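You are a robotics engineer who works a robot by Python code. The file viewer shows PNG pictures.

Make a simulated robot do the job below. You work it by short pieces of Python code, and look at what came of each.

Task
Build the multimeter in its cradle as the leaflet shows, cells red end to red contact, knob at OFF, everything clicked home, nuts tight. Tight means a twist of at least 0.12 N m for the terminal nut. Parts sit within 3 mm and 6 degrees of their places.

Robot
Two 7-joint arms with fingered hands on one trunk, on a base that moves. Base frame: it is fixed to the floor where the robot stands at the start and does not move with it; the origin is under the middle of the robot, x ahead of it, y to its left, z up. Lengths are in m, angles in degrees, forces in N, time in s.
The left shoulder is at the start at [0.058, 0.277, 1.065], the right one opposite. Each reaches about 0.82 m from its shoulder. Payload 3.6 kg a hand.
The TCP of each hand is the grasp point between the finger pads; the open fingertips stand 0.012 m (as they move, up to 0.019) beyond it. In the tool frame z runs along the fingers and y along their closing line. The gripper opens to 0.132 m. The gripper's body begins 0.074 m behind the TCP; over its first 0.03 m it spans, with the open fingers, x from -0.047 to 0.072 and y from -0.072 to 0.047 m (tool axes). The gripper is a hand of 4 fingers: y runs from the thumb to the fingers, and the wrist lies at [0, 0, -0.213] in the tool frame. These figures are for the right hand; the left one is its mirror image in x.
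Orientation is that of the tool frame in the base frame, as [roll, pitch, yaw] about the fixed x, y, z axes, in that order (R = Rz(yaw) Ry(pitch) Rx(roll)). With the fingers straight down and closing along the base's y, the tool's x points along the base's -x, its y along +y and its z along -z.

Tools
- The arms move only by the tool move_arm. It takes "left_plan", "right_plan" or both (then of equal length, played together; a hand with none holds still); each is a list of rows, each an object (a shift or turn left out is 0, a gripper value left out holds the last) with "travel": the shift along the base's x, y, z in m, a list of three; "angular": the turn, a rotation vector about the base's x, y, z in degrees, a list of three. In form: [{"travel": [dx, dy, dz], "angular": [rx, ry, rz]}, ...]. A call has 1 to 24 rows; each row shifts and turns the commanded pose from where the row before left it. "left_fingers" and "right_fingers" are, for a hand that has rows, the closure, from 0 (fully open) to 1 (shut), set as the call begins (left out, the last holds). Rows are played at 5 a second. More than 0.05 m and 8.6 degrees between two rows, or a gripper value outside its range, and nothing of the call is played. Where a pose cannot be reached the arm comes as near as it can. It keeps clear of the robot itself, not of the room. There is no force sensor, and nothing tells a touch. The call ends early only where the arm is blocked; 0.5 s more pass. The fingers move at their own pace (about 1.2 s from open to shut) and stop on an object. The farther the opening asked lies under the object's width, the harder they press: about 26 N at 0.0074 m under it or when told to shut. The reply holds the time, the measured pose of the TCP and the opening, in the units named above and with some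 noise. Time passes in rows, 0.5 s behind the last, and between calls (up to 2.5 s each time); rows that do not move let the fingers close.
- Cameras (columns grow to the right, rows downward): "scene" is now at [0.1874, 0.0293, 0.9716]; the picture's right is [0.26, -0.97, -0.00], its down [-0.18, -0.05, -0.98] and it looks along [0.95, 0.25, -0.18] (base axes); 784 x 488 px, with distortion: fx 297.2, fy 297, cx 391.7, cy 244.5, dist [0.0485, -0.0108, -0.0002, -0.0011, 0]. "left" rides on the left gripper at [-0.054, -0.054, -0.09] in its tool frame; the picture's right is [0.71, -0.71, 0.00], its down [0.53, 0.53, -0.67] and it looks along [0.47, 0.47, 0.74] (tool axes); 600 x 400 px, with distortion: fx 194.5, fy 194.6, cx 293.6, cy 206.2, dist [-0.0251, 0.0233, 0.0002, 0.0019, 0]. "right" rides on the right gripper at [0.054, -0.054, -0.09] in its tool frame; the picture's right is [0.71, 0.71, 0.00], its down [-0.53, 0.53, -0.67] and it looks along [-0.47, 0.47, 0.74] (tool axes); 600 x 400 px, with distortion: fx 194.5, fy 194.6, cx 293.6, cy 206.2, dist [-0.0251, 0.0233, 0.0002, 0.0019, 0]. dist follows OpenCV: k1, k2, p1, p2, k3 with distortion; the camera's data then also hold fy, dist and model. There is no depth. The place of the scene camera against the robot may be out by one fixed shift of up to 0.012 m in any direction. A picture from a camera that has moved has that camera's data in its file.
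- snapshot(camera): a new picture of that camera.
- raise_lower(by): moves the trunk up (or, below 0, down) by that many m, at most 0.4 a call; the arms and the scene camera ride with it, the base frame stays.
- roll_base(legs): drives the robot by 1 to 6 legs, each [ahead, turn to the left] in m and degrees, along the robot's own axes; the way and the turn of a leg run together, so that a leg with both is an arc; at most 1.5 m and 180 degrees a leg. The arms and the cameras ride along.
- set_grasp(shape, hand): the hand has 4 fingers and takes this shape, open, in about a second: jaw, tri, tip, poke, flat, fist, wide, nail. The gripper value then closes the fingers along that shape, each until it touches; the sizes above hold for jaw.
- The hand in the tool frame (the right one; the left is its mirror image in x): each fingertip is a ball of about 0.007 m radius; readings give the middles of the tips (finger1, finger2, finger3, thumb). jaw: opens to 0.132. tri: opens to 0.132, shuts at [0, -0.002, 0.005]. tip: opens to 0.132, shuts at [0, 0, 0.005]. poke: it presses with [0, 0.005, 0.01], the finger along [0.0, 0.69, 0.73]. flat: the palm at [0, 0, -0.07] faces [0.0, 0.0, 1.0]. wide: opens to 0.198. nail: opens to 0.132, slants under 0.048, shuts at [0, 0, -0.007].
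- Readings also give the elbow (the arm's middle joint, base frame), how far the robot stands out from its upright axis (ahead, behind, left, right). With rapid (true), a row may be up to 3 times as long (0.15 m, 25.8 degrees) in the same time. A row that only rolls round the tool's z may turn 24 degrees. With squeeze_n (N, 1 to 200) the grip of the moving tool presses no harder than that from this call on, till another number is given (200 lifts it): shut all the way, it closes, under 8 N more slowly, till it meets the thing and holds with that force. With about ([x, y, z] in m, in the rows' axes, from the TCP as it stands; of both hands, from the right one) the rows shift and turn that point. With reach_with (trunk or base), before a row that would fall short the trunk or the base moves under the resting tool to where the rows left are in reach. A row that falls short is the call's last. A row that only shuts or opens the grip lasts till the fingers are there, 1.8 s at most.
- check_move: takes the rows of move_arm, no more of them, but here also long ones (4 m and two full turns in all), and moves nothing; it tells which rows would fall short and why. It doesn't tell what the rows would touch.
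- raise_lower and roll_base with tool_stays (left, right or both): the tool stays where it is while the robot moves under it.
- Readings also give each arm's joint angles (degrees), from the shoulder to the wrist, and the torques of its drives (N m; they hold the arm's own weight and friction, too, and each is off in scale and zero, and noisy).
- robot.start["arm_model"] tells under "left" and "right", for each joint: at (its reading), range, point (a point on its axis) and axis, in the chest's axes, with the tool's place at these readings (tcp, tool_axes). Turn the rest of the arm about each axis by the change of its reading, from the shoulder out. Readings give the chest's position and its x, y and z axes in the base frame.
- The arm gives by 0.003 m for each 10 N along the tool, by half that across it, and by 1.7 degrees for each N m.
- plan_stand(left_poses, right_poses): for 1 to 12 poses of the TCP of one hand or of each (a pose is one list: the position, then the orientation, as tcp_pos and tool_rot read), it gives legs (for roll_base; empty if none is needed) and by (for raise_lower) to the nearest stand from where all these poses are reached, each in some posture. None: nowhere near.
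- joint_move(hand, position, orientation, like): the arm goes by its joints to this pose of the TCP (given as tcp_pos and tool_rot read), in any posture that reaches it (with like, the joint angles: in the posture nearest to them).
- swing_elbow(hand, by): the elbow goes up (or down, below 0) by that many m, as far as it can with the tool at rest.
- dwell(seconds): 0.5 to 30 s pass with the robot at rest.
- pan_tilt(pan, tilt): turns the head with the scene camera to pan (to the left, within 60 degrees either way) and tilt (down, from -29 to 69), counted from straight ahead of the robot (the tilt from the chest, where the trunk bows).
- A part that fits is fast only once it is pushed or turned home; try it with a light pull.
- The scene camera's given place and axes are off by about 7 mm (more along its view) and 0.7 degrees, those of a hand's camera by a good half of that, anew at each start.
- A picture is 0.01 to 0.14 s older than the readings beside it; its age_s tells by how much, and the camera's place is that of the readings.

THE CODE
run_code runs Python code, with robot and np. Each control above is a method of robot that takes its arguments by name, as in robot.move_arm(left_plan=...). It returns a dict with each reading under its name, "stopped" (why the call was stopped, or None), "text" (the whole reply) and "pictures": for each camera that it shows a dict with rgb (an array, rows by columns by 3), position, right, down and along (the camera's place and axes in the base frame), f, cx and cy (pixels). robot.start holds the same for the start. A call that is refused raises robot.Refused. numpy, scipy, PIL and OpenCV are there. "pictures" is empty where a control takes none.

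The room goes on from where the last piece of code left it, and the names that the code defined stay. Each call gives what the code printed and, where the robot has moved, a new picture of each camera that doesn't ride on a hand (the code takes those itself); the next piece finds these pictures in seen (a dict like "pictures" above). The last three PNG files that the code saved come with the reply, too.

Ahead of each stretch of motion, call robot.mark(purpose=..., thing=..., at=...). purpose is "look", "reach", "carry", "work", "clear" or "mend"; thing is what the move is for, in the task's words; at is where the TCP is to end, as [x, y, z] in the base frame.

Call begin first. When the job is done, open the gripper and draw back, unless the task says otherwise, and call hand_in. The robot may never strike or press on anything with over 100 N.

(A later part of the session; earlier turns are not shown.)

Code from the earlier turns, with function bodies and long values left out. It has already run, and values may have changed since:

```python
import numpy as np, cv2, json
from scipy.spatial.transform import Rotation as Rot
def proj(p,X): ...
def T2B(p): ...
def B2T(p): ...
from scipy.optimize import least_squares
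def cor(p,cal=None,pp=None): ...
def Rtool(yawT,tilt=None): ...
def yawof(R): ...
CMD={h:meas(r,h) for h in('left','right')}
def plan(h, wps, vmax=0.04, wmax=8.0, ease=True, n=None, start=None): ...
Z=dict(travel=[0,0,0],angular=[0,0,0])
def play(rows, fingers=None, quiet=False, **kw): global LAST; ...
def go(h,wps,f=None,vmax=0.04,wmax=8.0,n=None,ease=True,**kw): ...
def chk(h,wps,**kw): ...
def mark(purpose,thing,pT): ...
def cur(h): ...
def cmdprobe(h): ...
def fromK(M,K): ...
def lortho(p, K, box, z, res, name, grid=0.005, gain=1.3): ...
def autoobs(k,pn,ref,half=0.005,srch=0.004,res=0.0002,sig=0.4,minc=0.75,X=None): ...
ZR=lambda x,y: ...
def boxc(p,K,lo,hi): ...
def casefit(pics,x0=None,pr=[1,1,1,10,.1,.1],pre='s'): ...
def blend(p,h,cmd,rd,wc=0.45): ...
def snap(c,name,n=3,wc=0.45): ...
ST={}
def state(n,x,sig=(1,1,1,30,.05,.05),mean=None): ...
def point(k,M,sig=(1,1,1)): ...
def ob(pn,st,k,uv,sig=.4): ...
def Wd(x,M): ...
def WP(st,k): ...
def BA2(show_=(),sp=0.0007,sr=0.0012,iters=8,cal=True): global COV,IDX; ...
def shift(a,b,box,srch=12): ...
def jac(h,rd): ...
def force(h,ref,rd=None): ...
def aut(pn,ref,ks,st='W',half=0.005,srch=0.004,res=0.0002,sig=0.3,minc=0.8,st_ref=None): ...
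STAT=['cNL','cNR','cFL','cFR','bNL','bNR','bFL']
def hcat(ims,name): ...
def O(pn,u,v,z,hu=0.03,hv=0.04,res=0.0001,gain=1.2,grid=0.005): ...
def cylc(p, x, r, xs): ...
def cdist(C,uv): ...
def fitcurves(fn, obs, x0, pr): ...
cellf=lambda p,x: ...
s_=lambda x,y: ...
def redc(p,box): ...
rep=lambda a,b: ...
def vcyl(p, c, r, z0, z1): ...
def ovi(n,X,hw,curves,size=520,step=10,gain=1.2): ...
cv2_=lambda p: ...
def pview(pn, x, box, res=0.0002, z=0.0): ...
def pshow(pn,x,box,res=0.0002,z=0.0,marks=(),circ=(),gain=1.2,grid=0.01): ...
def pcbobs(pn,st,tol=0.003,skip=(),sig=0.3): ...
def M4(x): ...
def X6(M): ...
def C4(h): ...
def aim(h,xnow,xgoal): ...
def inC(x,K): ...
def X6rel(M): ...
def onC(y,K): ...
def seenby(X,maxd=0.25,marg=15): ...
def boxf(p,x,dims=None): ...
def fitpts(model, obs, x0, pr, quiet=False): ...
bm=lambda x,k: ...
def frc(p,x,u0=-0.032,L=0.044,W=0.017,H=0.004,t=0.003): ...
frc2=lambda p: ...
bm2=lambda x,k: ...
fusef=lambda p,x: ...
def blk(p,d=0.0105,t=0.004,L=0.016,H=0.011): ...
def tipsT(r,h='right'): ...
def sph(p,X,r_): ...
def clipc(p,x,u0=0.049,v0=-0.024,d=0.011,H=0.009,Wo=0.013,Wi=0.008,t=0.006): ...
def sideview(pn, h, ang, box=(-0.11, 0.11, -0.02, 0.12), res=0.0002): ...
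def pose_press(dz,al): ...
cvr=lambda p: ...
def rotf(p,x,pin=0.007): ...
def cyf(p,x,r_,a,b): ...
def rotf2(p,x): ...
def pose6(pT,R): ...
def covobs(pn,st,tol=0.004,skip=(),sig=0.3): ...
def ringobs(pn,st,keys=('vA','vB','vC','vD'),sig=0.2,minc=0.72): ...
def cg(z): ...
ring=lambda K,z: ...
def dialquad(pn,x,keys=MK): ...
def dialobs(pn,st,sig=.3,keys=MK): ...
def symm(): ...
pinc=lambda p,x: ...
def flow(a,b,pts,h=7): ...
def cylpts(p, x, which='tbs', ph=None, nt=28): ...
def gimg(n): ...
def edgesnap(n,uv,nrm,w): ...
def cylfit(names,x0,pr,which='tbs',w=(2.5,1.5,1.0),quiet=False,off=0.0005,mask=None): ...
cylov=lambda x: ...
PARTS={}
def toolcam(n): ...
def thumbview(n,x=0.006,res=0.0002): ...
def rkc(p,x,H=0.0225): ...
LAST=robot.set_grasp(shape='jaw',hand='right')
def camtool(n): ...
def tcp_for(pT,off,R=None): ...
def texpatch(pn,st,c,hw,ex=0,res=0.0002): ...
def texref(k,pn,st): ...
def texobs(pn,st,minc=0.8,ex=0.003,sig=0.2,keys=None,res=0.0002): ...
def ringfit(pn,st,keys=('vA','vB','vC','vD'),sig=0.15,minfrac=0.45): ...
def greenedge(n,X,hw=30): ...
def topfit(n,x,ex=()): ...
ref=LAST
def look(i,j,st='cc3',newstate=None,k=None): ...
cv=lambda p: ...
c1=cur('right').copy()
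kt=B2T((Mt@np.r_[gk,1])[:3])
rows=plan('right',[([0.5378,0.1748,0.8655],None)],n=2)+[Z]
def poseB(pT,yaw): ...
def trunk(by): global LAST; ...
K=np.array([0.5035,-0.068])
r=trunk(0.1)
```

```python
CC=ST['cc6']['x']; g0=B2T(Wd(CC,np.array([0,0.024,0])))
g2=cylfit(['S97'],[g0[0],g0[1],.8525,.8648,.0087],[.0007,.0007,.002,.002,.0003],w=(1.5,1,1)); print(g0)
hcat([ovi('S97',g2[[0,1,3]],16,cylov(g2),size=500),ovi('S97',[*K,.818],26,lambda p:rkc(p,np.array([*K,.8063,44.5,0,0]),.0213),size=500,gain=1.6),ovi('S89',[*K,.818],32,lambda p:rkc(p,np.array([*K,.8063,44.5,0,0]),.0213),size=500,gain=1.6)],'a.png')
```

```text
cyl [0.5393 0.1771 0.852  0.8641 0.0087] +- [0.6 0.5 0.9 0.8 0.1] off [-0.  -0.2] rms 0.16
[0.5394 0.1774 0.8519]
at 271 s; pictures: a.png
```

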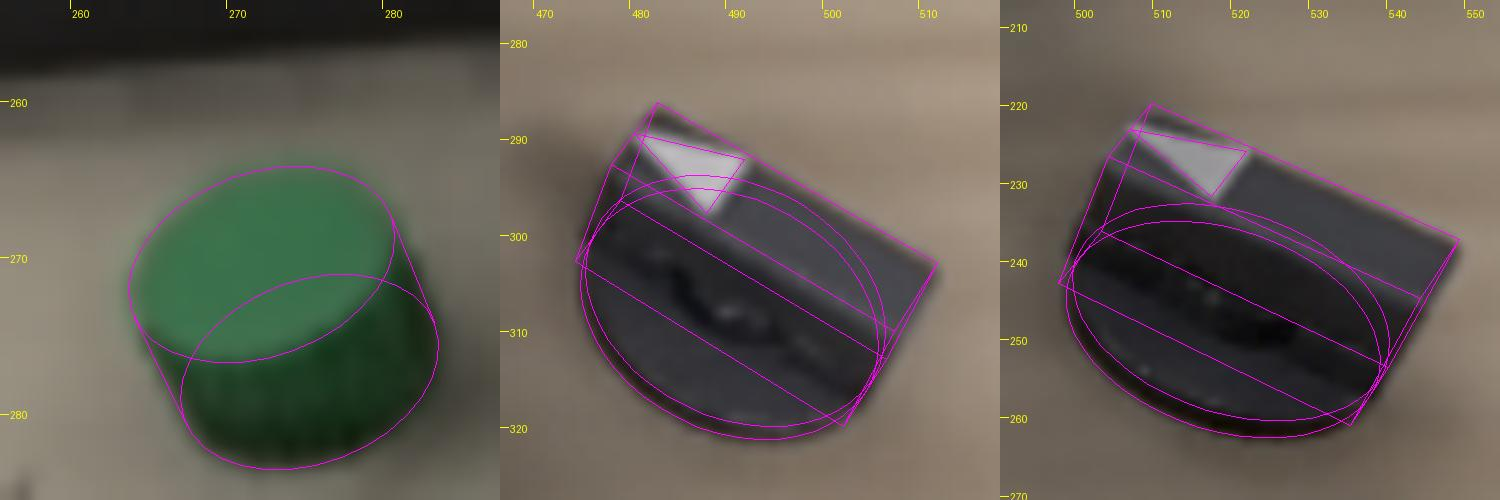

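```python
r=go('right',[([0.512,0.0,0.915],None),([*K,0.868],Rtool(224.5)),([*K,0.846],None)],f=0.65,vmax=0.035)
print((np.array(r['right_fingertips'])*1000).round(0))
snap('right','R114'); snap('scene','S98'); aut('S98','S74',STAT); print(aut('R114','R45',STAT,minc=.7)); BA2([])
xk=np.array([*K,.8063,44.5,0,0])
hcat([ovi('R114',[*K,.818],55,lambda p:rkc(p,xk,.0213),size=700,gain=1.6),ovi('S98',[*K,.83],60,lambda p:rkc(p,xk,.0213),size=700,gain=1.4)],'a.png')
```

```text
t274.3 right T[ 0.5031 -0.0686  0.8442] yaw -135.3 err mm [-0.4 -0.6 -1.8] deg [ 0.28 -0.    0.2 ] open 0.0452 stop None
   q [37.8, 59.8, -74.5, 132.5, 49.8, -80.4, -27.7] tq [7.1, 6.71, 4.8, 3.44, -0.02, 0.27, 0.22]
[[ 30.  -0.   5.]
 [  0.  31.   6.]
 [-30.  -1.   6.]
 [  0. -29.   5.]]
{}
at 274 s; pictures: scene, a.png
```

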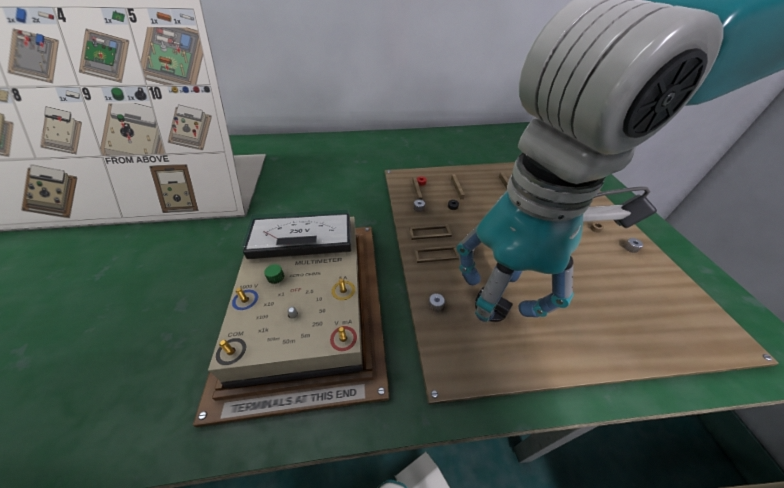

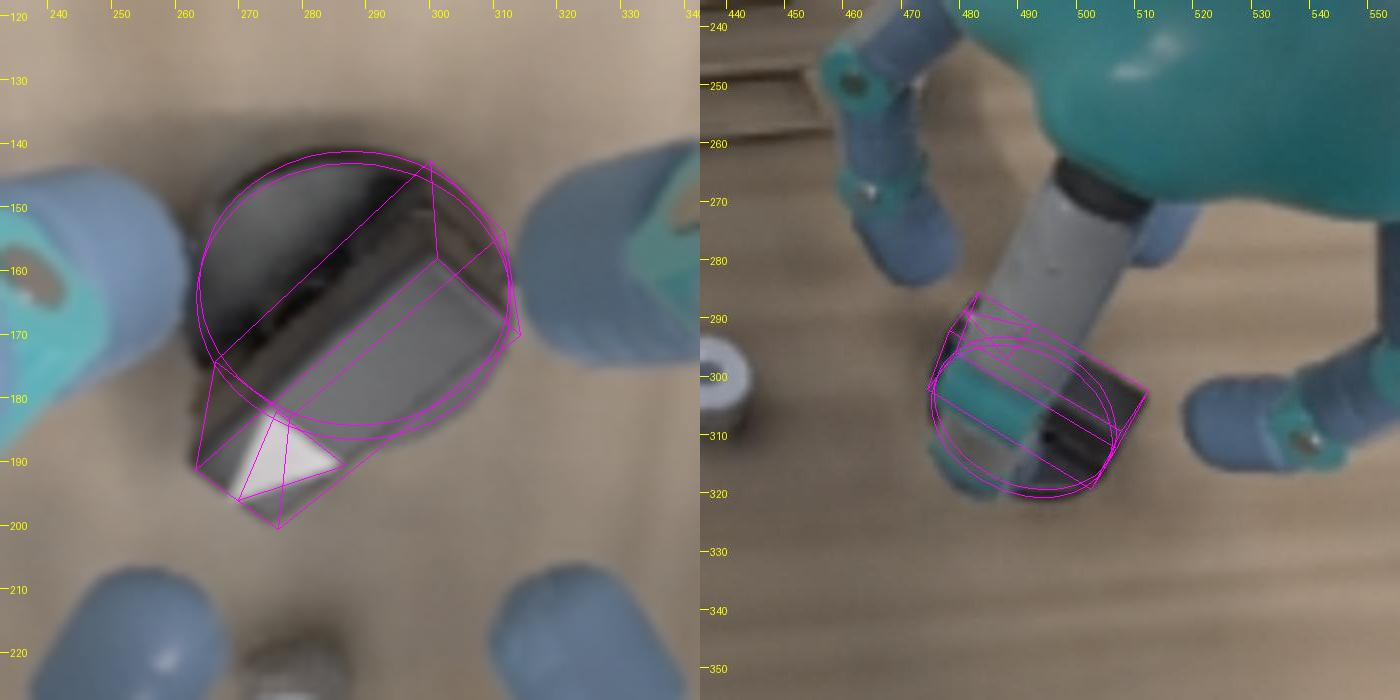

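```python
r=go('right',[([K[0]+0.0006,K[1]-0.0003,0.8255],None)],n=2)
r=play({'right':[Z]},{'right':1.0},squeeze_n=18)
print((np.array(r['right_fingertips'])*1000).round(0))
snap('right','R115'); snap('scene','S99'); aut('S99','S74',STAT); BA2([])
hcat([ovi('R115',[*K,.818],45,lambda p:rkc(p,xk,.0213),size=700,gain=1.8),ovi('S99',[*K,.82],40,lambda p:rkc(p,xk,.0213),size=700,gain=1.5)],'a.png')
```

```text
t275.1 right T[ 0.5032 -0.0668  0.8246] yaw -135.3 err mm [-0.9  1.5 -0.9] deg [ 0.28 -0.    0.2 ] open 0.0452 stop None
   q [36.4, 58.4, -75.7, 129.5, 47.4, -78.5, -28.6] tq [6.36, 6.27, 4.9, 4.08, -0.14, 0.21, 0.24]
t276.8 right T[ 0.5029 -0.0681  0.8246] yaw -135.3 err mm [-1.2  0.2 -0.9] deg [ 0.35 -0.07  0.2 ] open 0.0195 stop None
   q [36.4, 58.5, -75.7, 129.6, 47.4, -78.5, -28.6] tq [6.33, 6.23, 4.54, 3.58, 0.09, 0.12, 0.25]
[[ 25.  -0.   4.]
 [ -0.  11.   4.]
 [-22.  -0.   5.]
 [ -0. -11.   5.]]
at 277 s; pictures: scene, a.png
```

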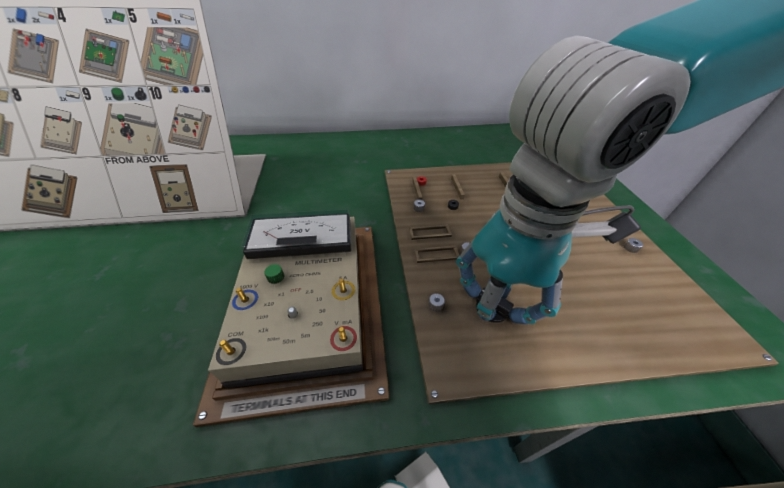

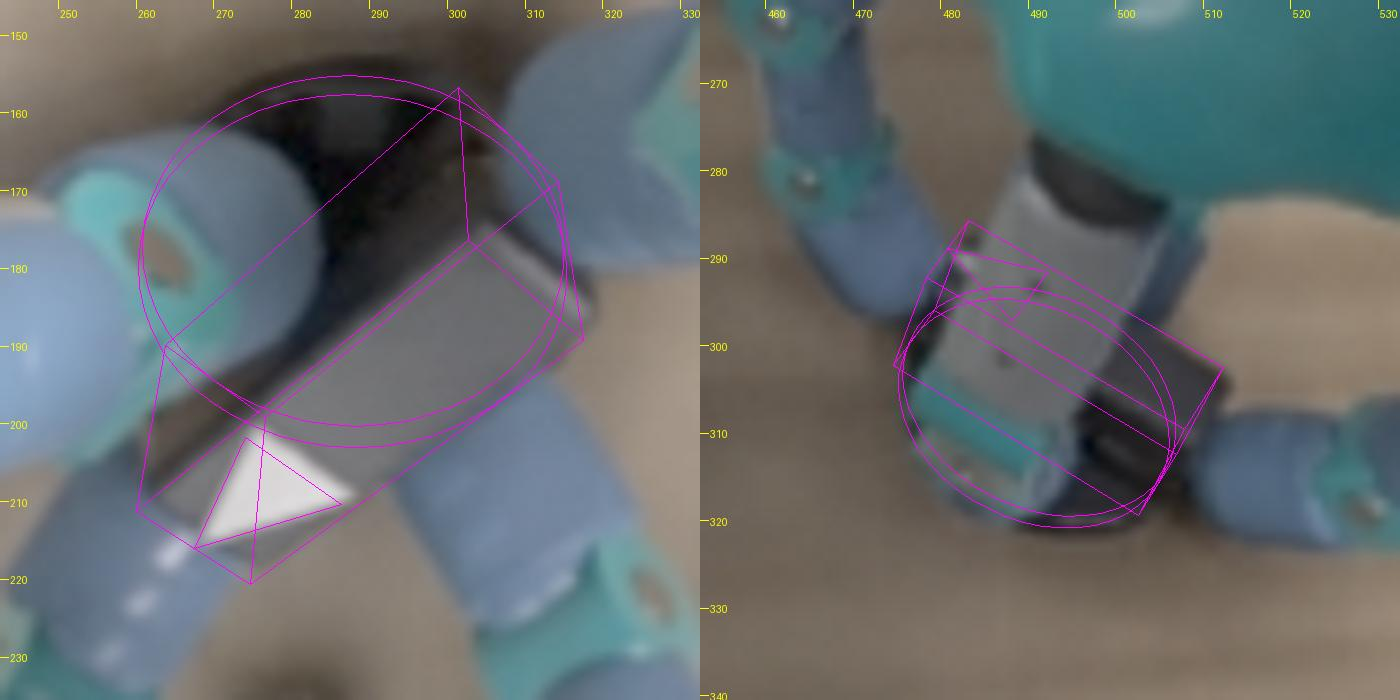

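```python
def seg(a,b,n,lo=.15,hi=.85):
    a=np.array(a,float);b=np.array(b,float); t=np.linspace(lo,hi,n)[:,None]; P=a+(b-a)*t; return P,P+(b-a)*1e-3
def arc(r_,z,a0,a1,n):
    t=np.radians(np.linspace(a0,a1,n)); f=lambda t:np.c_[r_*np.cos(t),r_*np.sin(t),z+0*t]; return f(t),f(t+1e-3)
def rkmodel(d,parts):
    H,xt,xb,wb,R,W,L=d; out=[]
    for k in parts:
        if k=='tri': out+=[seg([xt,0,H],[xb,wb,H],6),seg([xt,0,H],[xb,-wb,H],6),seg([xb,wb,H],[xb,-wb,H],6)]
        elif k=='L': out.append(seg([-L,W,H],[xb,W,H],8))
        elif k=='R': out.append(seg([-L,-W,H],[xb,-W,H],8))
        elif k=='B': out.append(seg([-L,-W,H],[-L,W,H],4))
        else: out.append(arc(R,k[0],k[1],k[2],k[3]))
    return np.vstack([o[0] for o in out]),np.vstack([o[1] for o in out])
def edgefit(model,views,x0,prx,d0,prd,w=(2,1.2,1),off=0.0004,quiet=False):
    names=list(views); P={n:cor(n) for n in names}; nd=len(d0); y0=np.r_[x0,d0,np.zeros(3*len(names))]; y=y0.copy(); pr=np.r_[prx,prd,np.full(3*len(names),off)]
    def pj(y,i,q=0):
        x=y[:6].copy(); x[:3]+=y[6+nd+3*i:9+nd+3*i]; return proj(P[names[i]],Wd(x,model(y[6:6+nd],views[names[i]])[q]))
    for ww in w:
        D=[]
        for i,n in enumerate(names):
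            a=pj(y,i); t=pj(y,i,1)-a; t/=np.linalg.norm(t,axis=1)[:,None]; nr=np.c_[-t[:,1],t[:,0]]; s,g=edgesnap(n,a,nr,ww); D.append((a+nr*s[:,None],nr,np.clip(g/15,0,1)))
        f=lambda y:np.r_[np.concatenate([((pj(y,i)-D[i][0])*D[i][1]).sum(1)*D[i][2]/.35 for i in range(len(names))]),(y-y0)/pr]
        s=least_squares(f,y,x_scale=np.r_[[.001]*3,[1]*3,[.001]*(len(y)-6)],loss='soft_l1'); y=s.x
    sd=np.sqrt(np.diag(np.linalg.inv(s.jac.T@s.jac)))
    if not quiet: print('pose',y[:3].round(4),y[3:6].round(2),'+-',(sd[:3]*1000).round(1),sd[3:6].round(1),'dims',(y[6:6+nd]*1000).round(2),'off',(y[6+nd:]*1000).round(1),'rms %.2f'%(np.sqrt(np.mean(s.fun**2))*.35))
    return y[:6],y[6:6+nd]
rd0=np.array([.0213,.018,.006,.005,.018,.006,.018])
xk1,rd=edgefit(rkmodel,{'R114':['tri','L',(0,-160,-20,12)],'S97':['tri','R','B',(0,30,160,12)],'S89':['tri','R','B',(0,30,160,12)],'R45':['tri',(0,-170,-30,10)]},xk,[.002,.002,.0001,3,.01,.01],rd0,[.001]*7,w=(2.5,1.5,1,1))
def rkov(x,d=None):
    d=rd if d is None else d; H,xt,xb,wb,R,W,L=d
    return lambda p:cyf(p,x,R,0,0.003)[:1]+[proj(p,Wd(x,[[xt,0,H],[xb,wb,H],[xb,-wb,H],[xt,0,H]])),proj(p,Wd(x,[[L,W,H],[-L,W,H],[-L,-W,H],[L,-W,H],[L,W,H]]))]
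xk2,_=edgefit(rkmodel,{'R115':['tri','L',(0,-160,-110,6)]},xk1+[-.001,-.001,0,0,0,0],[.002,.002,.0002,3,.5,.5],rd,[1e-5]*7,off=1e-5)
hcat([ovi('R114',[*K,.818],36,rkov(xk1),size=500,gain=1.8),ovi('S97',[*K,.818],24,rkov(xk1),size=500,gain=1.6),ovi('R115',[*K,.818],40,rkov(xk2),size=500,gain=1.8)],'a.png')
rel=np.linalg.inv(camtool('R115'))@M4(xk2); print(rel.round(4))
```

```text
pose [ 0.5041 -0.0683  0.8064] [43.77 -0.   -0.  ] +- [0.3 0.4 0.1] [0.3 0.  0. ] dims [19.94 19.51  5.66  5.5  19.28  5.76 18.93] off [ 0.1  0.5  1.2 -0.  -0.4  0.1  0.1 -0.5  0.2 -0.1  0.3  0.5] rms 0.21
pose [ 0.503  -0.0683  0.8065] [46.87 -0.25  0.07] +- [0.2 0.2 0.2] [0.7 0.5 0.5] dims [19.94 19.51  5.66  5.5  19.28  5.76 18.93] off [-0.  0.  0.] rms 0.16
[[-0.9992  0.0394 -0.0045  0.0007]
 [ 0.0394  0.9992  0.0072 -0.0002]
 [ 0.0048  0.007  -1.      0.0191]
 [ 0.      0.      0.      1.    ]]
at 277 s; pictures: a.png
```

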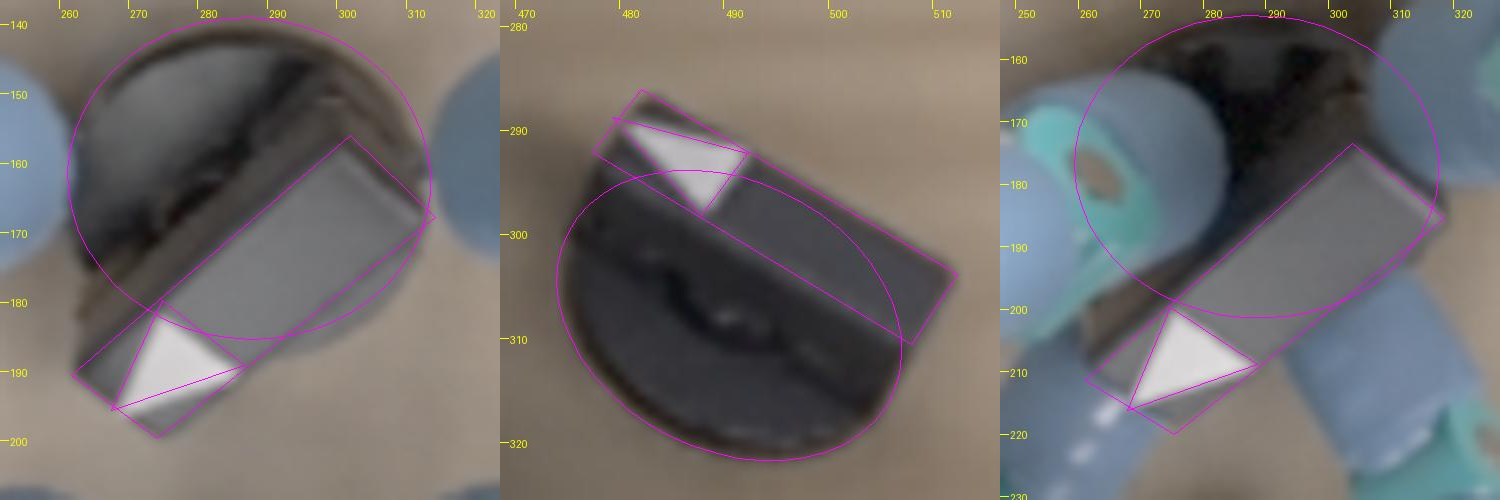

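```python
rel[:3,3]=[0.0012,-0.0003,0.0191]
CC=ST['cc6']['x']; ro0=B2T(Wd(CC,np.array([-0.049,0,0])))
rs=cylfit(['S97','S98','S99'],[ro0[0],ro0[1],.8519,.8585,.0037],[.0005,.002,.0001,.0001,.0005],which='s',w=(1.5,1,1),off=1e-4); print(ro0)
Mg=M4(np.array([ro0[0],ro0[1],0.8685+0.1,0.56,0,0]))@np.linalg.inv(rel); pg=B2T(Mg[:3,3]); Rg=Rtool(yawof(Mg[:3,:3])); print(pg,yawof(Rg))
mark('carry','range knob',[pg[0],pg[1],0.871])
c=cur('right')
wps=[([c[0],c[1],0.85],None),([0.50,-0.01,0.93],-15),([0.493,0.10,0.984],-22),(pg,Rg)]
chk('right',wps)
r=go('right',wps,vmax=0.035)
r=trunk(-0.1)
print((np.array(r['right_fingertips'])*1000).round(0))
Mt=look(116,100,st='cc6',k=24)
xk3=X6(Mt@rel); print(xk3)
cv=lambda p:rkov(xk3)(p)+vcyl(p,ro0,.0037,.8519,.8605)
hcat([ovi('R116',xk3[:3]+[0,0,.01],45,cv,size=500,gain=1.6),ovi('S100',xk3[:3],50,cv,size=500,gain=1.5),ovi('L24',xk3[:3],30,cv,size=500)],'b.png')
```

```text
cyl [0.4906 0.1529 0.8519 0.8585 0.0045] +- [0.5 0.3 0.1 0.1 0.1] off [ 0. -0. -0.  0.  0. -0.] rms 0.22
[0.4906 0.1529 0.8518]
[0.4917 0.153  0.9876] 178.30275226222122
every row is in reach
right fingertips at the last pose, as now bent (base frame): [[0.435, 0.227, 0.982], [0.459, 0.242, 0.983], [0.482, 0.234, 0.982], [0.462, 0.22, 0.982]]
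t279.5 right T[0.4928 0.154  0.9875] yaw 178.6 err mm [ 1.   1.  -0.1] deg [-0.1 -0.1  0.3] open 0.0194 stop None
   q [68.8, 25.2, -65.8, 110.9, 74.2, -99.2, 31.4] tq [11.38, 3.42, 6.6, 2.48, -0.03, 0.23, 0.24]
None [0.1637, 0.0741, 1.145]
left cmd off [-0.5 -0.1 -0.5] tcp [0.4291 0.4502 0.8812] [0.43 0.45 0.88]
right cmd off [-0.6  0.3  0.1] tcp [0.4923 0.1541 0.8878] [0.4917 0.153  0.8876]
[[ 24.   1.   4.]
 [  0.  10.   4.]
 [-22.  -0.   5.]
 [ -0.  -9.   4.]]
R116 7 [-0.61  0.  ] ['vA', 'vB']
S100 11 [ 0.25 -0.01] ['vA', 'vB', 'vC']
state cc6 [0.5397 0.1534 0.8519] [ 0.54  0.01 -0.13] +- [0.2 0.2 0.3] [0.08 0.09 0.09]
tool [0.4923 0.1534 0.889 ] cmd [0.4917 0.153  0.8876]
[ 0.4912  0.1531  0.8699  0.8029 -0.3848  0.1294]
at 281 s; pictures: scene, b.png
```

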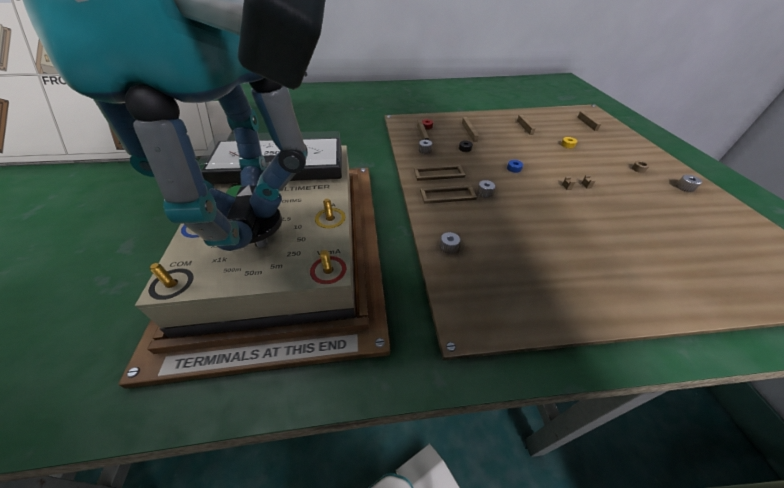

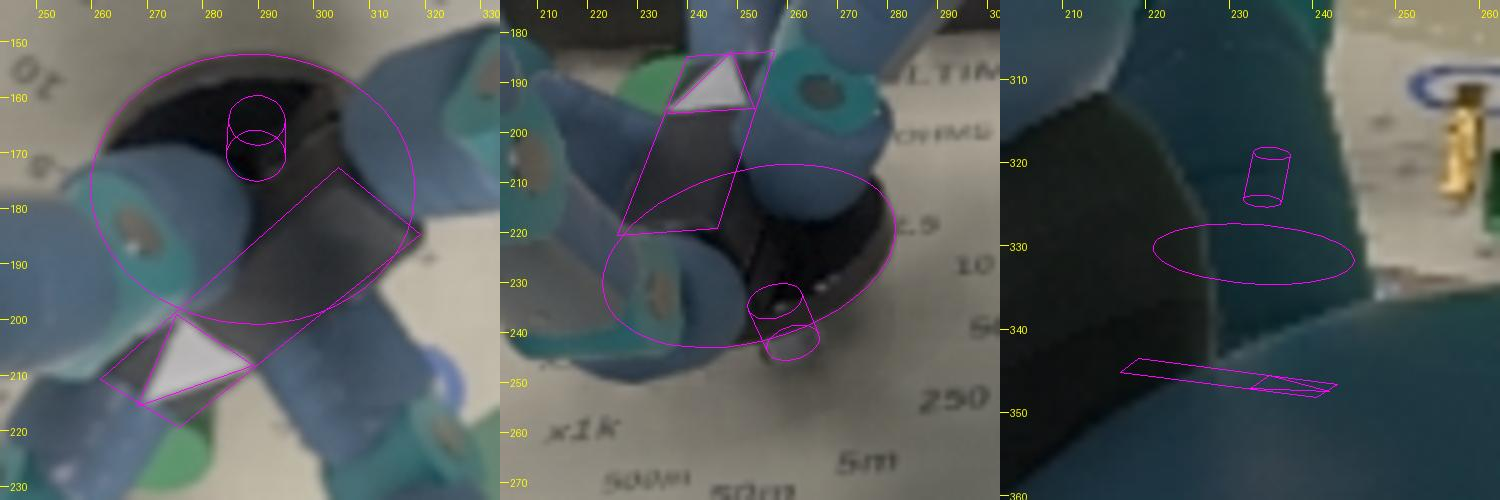

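```python
xk4,rd4=edgefit(rkmodel,{'R116':['tri',(0,-155,-100,8)],'S100':['tri',(0,-160,-60,14)]},xk3,[.002,.002,.002,3,1.5,1.5],rd,[.001,.0002,.0002,.0002,.001,.0002,.0002],off=1e-4,w=(2,1.5,1,1))
hcat([ovi('R116',xk3[:3]+[0,0,.01],36,rkov(xk4,rd4),size=750,gain=2.0),ovi('S100',xk3[:3]+[0,0,.005],38,rkov(xk4,rd4),size=750,gain=2.0)],'b.png')
CC=ST['cc6']['x']; ro0=B2T(Wd(CC,np.array([-0.049,0,0]))); print(ro0)
ims=[ovi(n,[*ro0[:2],.856],12,cylov([*ro0[:2],.8519,.8605,.0037]),size=500) for n in ['S96','S97','S99']]; hcat(ims,'a.png')
```

```text
pose [0.4906 0.1529 0.8701] [ 0.15 -1.48  0.58] +- [0.3 0.5 0.5] [0.8 1.3 0.7] dims [20.48 19.5   5.65  5.31 19.08  5.76 18.93] off [-0. -0. -0.  0.  0.  0.] rms 0.11
[0.4907 0.1529 0.8518]
at 281 s; pictures: b.png, a.png
```

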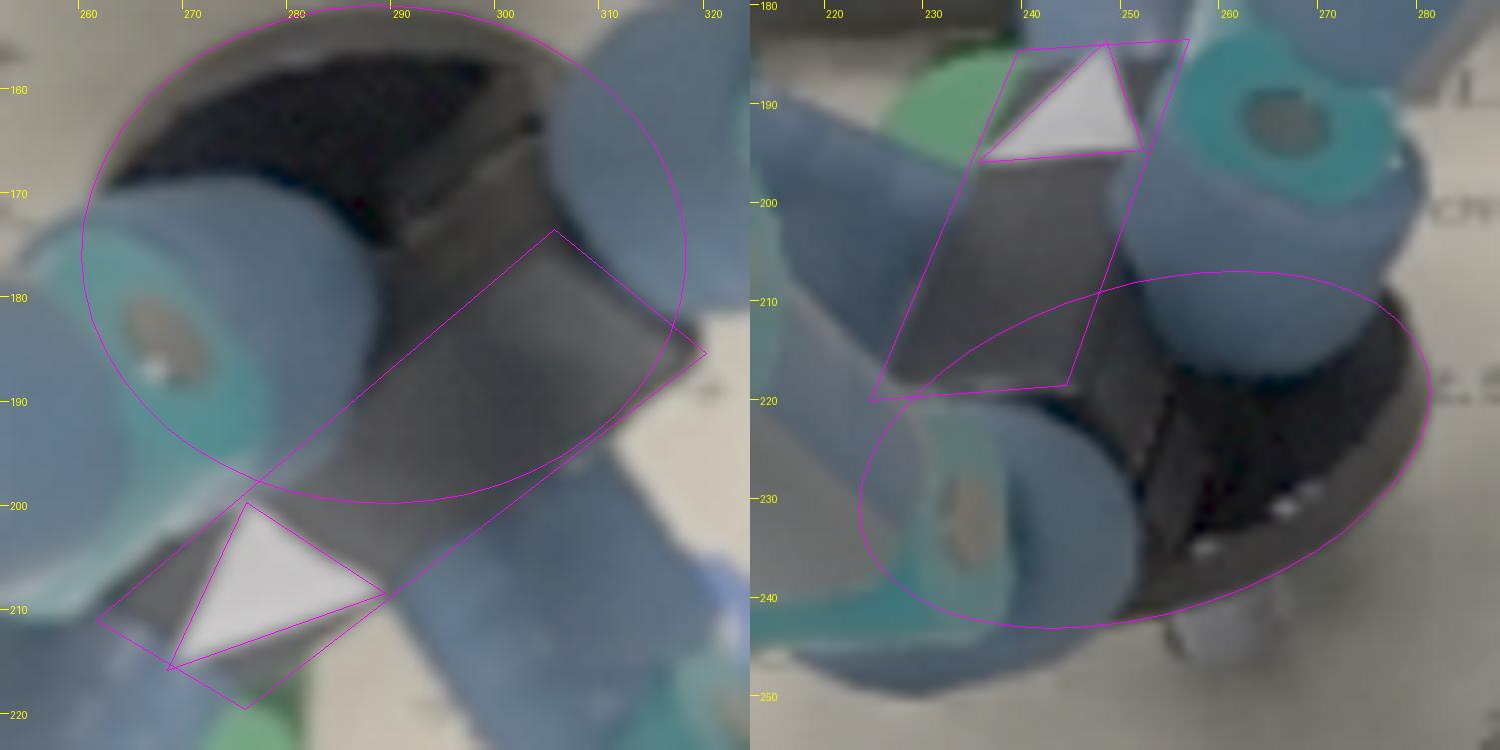

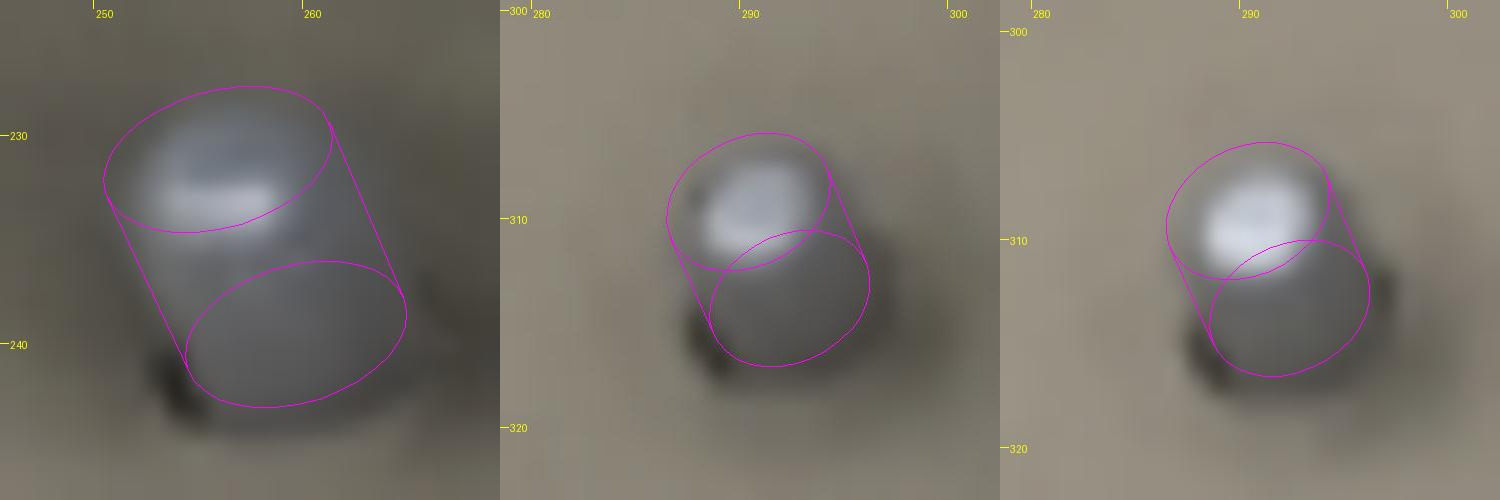

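```python
ref=LAST; c0=cur('right').copy(); rel=np.linalg.inv(camtool('R116'))@M4(xk4); rd=rd4
mark('work','range knob',c0+[-0.0003,-0.0002,-0.018])
r=go('right',[(c0+[-0.0003,-0.0002,-0.005],0.4),(c0+[-0.0003,-0.0002,-0.017],None)],n=5)
force('right',ref); print((np.array(r['right_fingertips'])*1000).round(0))
Mt=look(117,101,st='cc6',newstate='cc7')
def rkfit(i,j,Mt):
    x3=X6(Mt@rel); print('if unslipped',x3.round(4))
    x,_=edgefit(rkmodel,{'R%d'%i:['tri',(0,-155,-100,8)],'S%d'%j:['tri',(0,-160,-60,14)]},x3,[.002,.002,.002,3,1.5,1.5],rd,[1e-5]*7,off=1e-4,w=(2,1.5,1,1))
    hcat([ovi('R%d'%i,x[:3]+[0,0,.01],40,rkov(x),size=600,gain=2.0),ovi('S%d'%j,x[:3]+[0,0,.005],45,rkov(x),size=600,gain=2.0)],'b.png'); return x
xk5=rkfit(117,101,Mt)
```

```text
t282.8 right T[0.4915 0.1542 0.8713] yaw 178.7 err mm [0.1 1.4 0.7] deg [-0.  -0.1 -0. ] open 0.0189 stop None
   q [69.6, 25.8, -68.5, 111.6, 72.9, -96.7, 32.3] tq [9.9, 3.32, 5.69, 2.22, -0.04, 0.48, 0.26]
   force by hand N [-0.6 -0.4 -2.3] Nm [ 0.13  0.04 -0.03]
[[ 24.   1.   4.]
 [  0.  10.   4.]
 [-22.  -0.   5.]
 [ -1.  -9.   4.]]
R117 5 [-0.88 -0.28] ['vA', 'vB']
S101 6 [-1.33 -0.42] ['vA', 'vB', 'vC']
state cc7 [0.5387 0.1533 0.8518] [ 0.77  0.06 -0.13] +- [0.2 0.2 0.3] [0.1  0.12 0.14]
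tool [0.4913 0.1536 0.8716] cmd [0.4914 0.1528 0.8706]
if unslipped [ 0.4895  0.1532  0.8527  0.2972 -1.4328  0.6376]
pose [0.4895 0.153  0.8527] [-0.35 -0.34  0.47] +- [0.3 0.2 0.3] [0.8 0.7 0.7] dims [20.48 19.5   5.65  5.31 19.08  5.76 18.93] off [ 0. -0.  0. -0.  0. -0.] rms 0.14
at 283 s; pictures: scene, b.png
```

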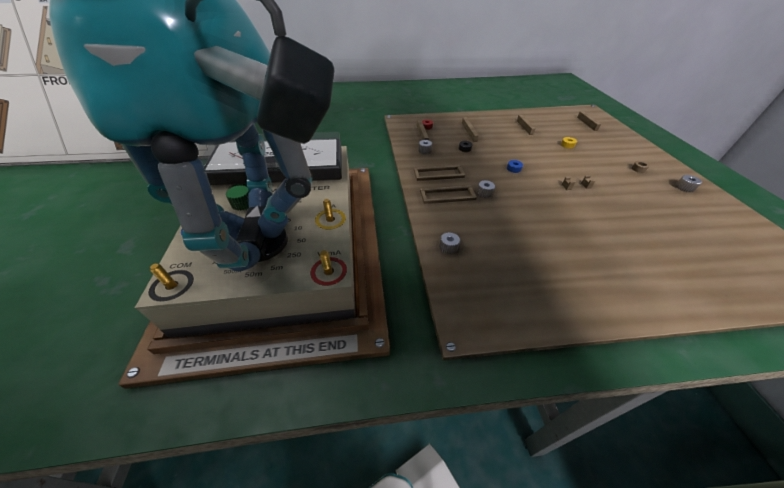

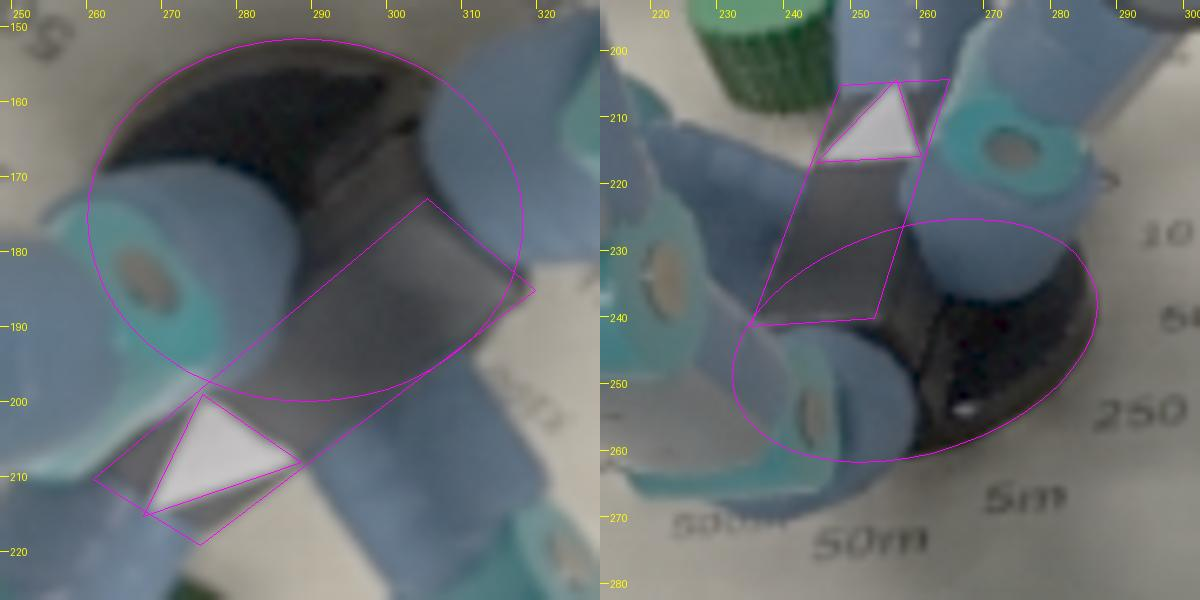

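```python
c1=cur('right').copy()
r=go('right',[(c1+[0.0002,-0.001,-0.0065],0.8)],n=3)
force('right',ref); print((np.array(r['right_fingertips'])*1000).round(0))
Mt=look(118,102,st='cc7',newstate='cc8'); xk6=rkfit(118,102,Mt); print('in cover',inC(xk6,ST['cc8']['x']).round(4))
```

```text
t283.9 right T[0.4916 0.1541 0.8708] yaw 179.4 err mm [-0.1  2.3  6.7] deg [ 0.4 -0.1 -0.1] open 0.0202 stop None
   q [69.5, 26.0, -68.5, 111.6, 72.7, -96.4, 31.4] tq [6.61, 2.98, 1.68, 0.45, -0.24, 0.46, 0.1]
   force by hand N [  0.4   0.9 -16.1] Nm [0.02 0.03 0.13]
[[ 24.   1.   4.]
 [ -0.  10.   4.]
 [-22.  -0.   5.]
 [ -0.  -9.   3.]]
R118 5 [-1.16 -0.88] ['vA', 'vB']
S102 6 [-0.2  -0.03] ['vA', 'vB', 'vC']
state cc8 [0.5388 0.1535 0.8514] [ 0.82  0.15 -0.09] +- [0.2 0.2 0.3] [0.1  0.12 0.14]
tool [0.4916 0.1537 0.8703] cmd [0.4916 0.1518 0.8641]
if unslipped [ 0.4898  0.1532  0.8514  1.0745 -1.2337  0.5688]
pose [0.4896 0.1531 0.8525] [-0.28  0.2   0.49] +- [0.3 0.2 0.3] [0.8 0.7 0.7] dims [20.48 19.5   5.65  5.31 19.08  5.76 18.93] off [ 0. -0. -0. -0.  0.  0.] rms 0.15
in cover [-0.0493  0.0003  0.0012 -1.097   0.0485  0.5798]
at 284 s; pictures: scene, b.png
```

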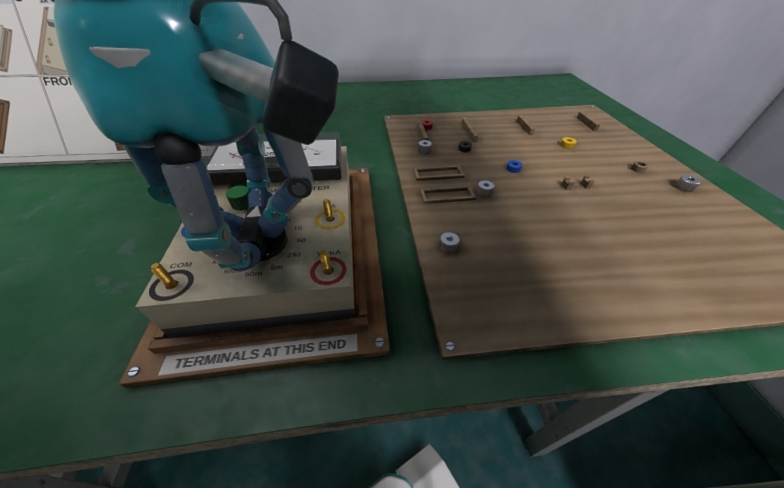

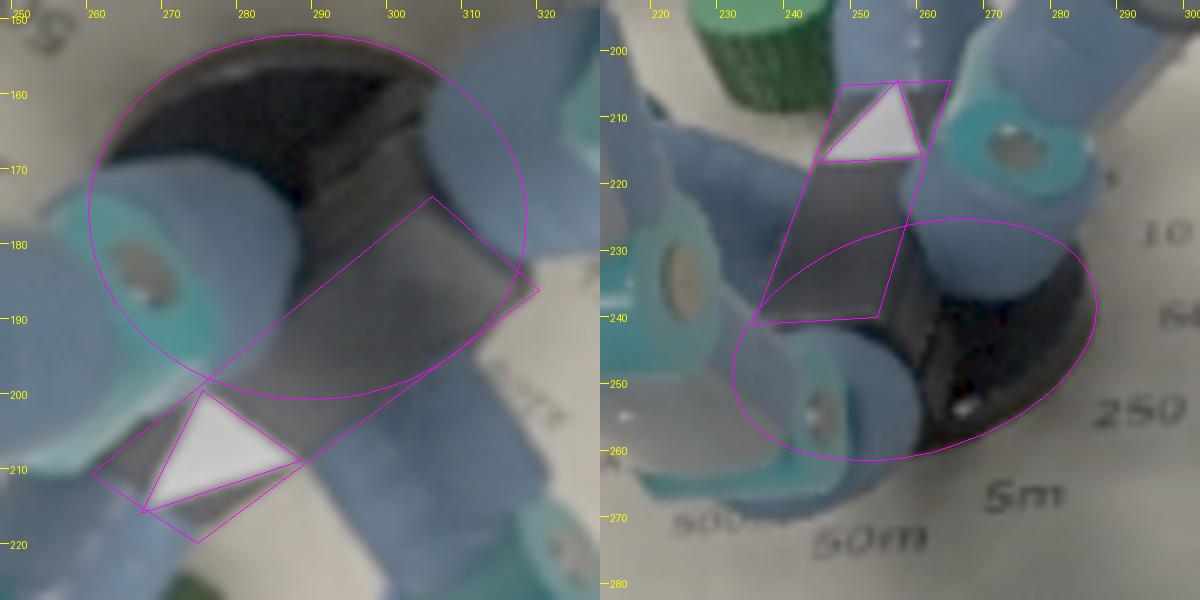

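```python
print([ (k,ST[k]['x'].round(4).tolist()) for k in ST if k.startswith('r')])
print([n for n,_ in seenby([0.489,0.151,0.84],0.2)])
ims=[ovi(n,[0.489,0.151,0.84],32,None,size=380,gain=1.4) for n in ['S65','S66','S67','S68']]
hcat(ims,'a.png')
ims=[ovi(n,[0.622,-0.271,0.82],45,None,size=380,gain=1.4) for n,_ in seenby([0.622,-0.271,0.82],0.22)[-4:]]
hcat(ims,'b.png')
ims=[ovi(n,[0.489,0.151,0.84],55,None,size=380,gain=1.4) for n in ['R87','R88','R89','R90']]
hcat(ims,'c.png')
```

```text
[]
['L8', 'L9', 'R6', 'R7', 'R8', 'R9', 'R10', 'R11', 'R12', 'R14', 'R15', 'R16', 'R17', 'R18', 'R19', 'R27', 'R28', 'R29', 'R30', 'R31', 'R32', 'R33', 'R38', 'R39', 'R40', 'R41', 'R42', 'R43', 'R44', 'R50', 'R51', 'R52', 'R53', 'R54', 'R55', 'R59', 'R60', 'R61', 'R62', 'R69', 'R70', 'R71', 'R72', 'R73', 'R74', 'R75', 'R76', 'R77', 'R78', 'R80', 'R81', 'R82', 'R83', 'R84', 'R88', 'R89', 'R90', 'R91', 'R97', 'R98', 'R99', 'R100', 'R103', 'R104', 'R105', 'R106', 'R109', 'R110', 'R111', 'R112', 'R113', 'R116', 'R117', 'R118']
at 284 s; pictures: a.png, b.png, c.png
```

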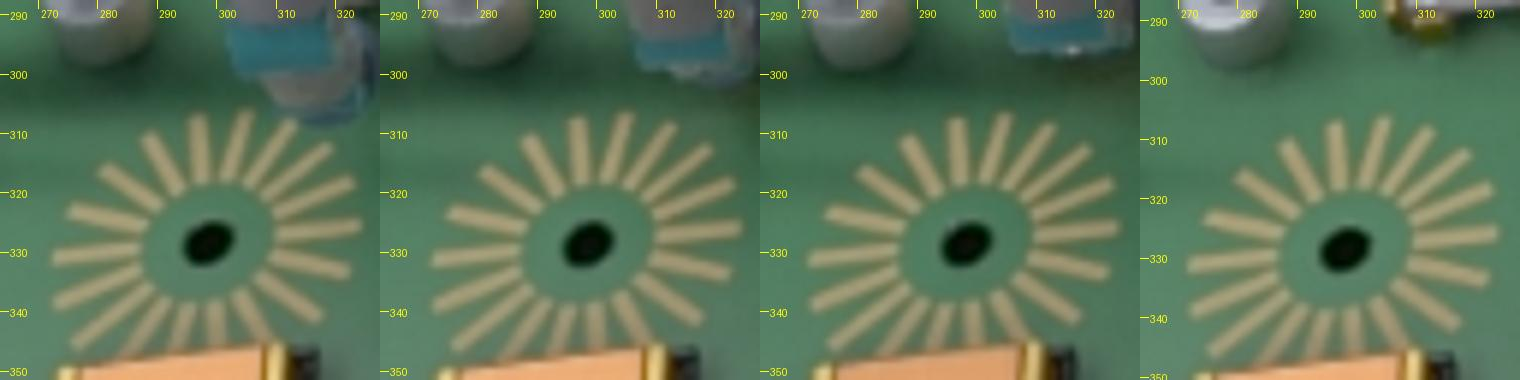

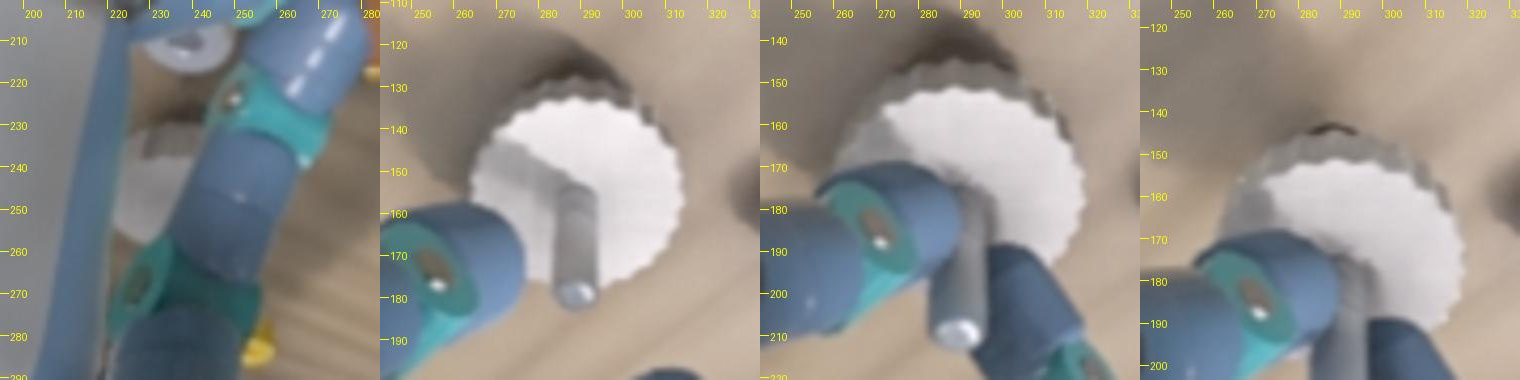

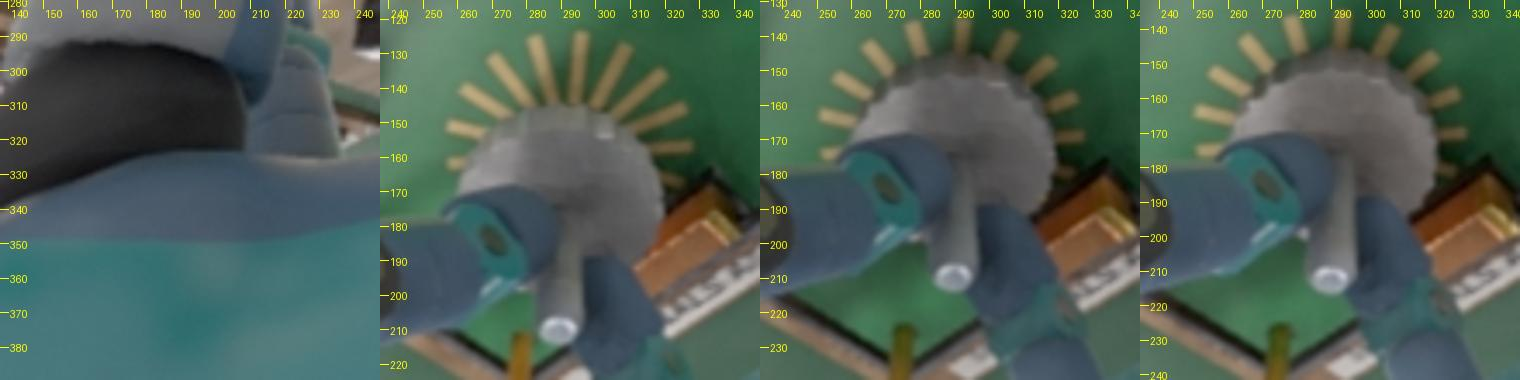

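```python
X0=np.array([0,0,0.8063,0,0,0.])
print(seenby([0.77,-0.03,0.81],0.26)); print(seenby([0.70,-0.07,0.81],0.2))
circ=[(x[0],x[1],.009) for k,x in PARTS.items() if k!='green']
hcat([pshow(n,X0,(0.66,0.81,-0.12,0.02),0.00028,z=0.007,circ=circ,gain=1.4) for n in ['S97','R101','R102']],'a.png')
hcat([pshow(n,X0,(0.66,0.81,-0.12,0.02),0.00028,z=0.007,circ=circ,gain=1.4) for n in ['S89','R107','R63']],'b.png')
```

```text
[('R107', np.float64(0.216)), ('R108', np.float64(0.207))]
[('R64', np.float64(0.198)), ('R65', np.float64(0.198)), ('R66', np.float64(0.199)), ('R67', np.float64(0.198)), ('R107', np.float64(0.156)), ('R108', np.float64(0.144))]
at 284 s; pictures: a.png, b.png
```

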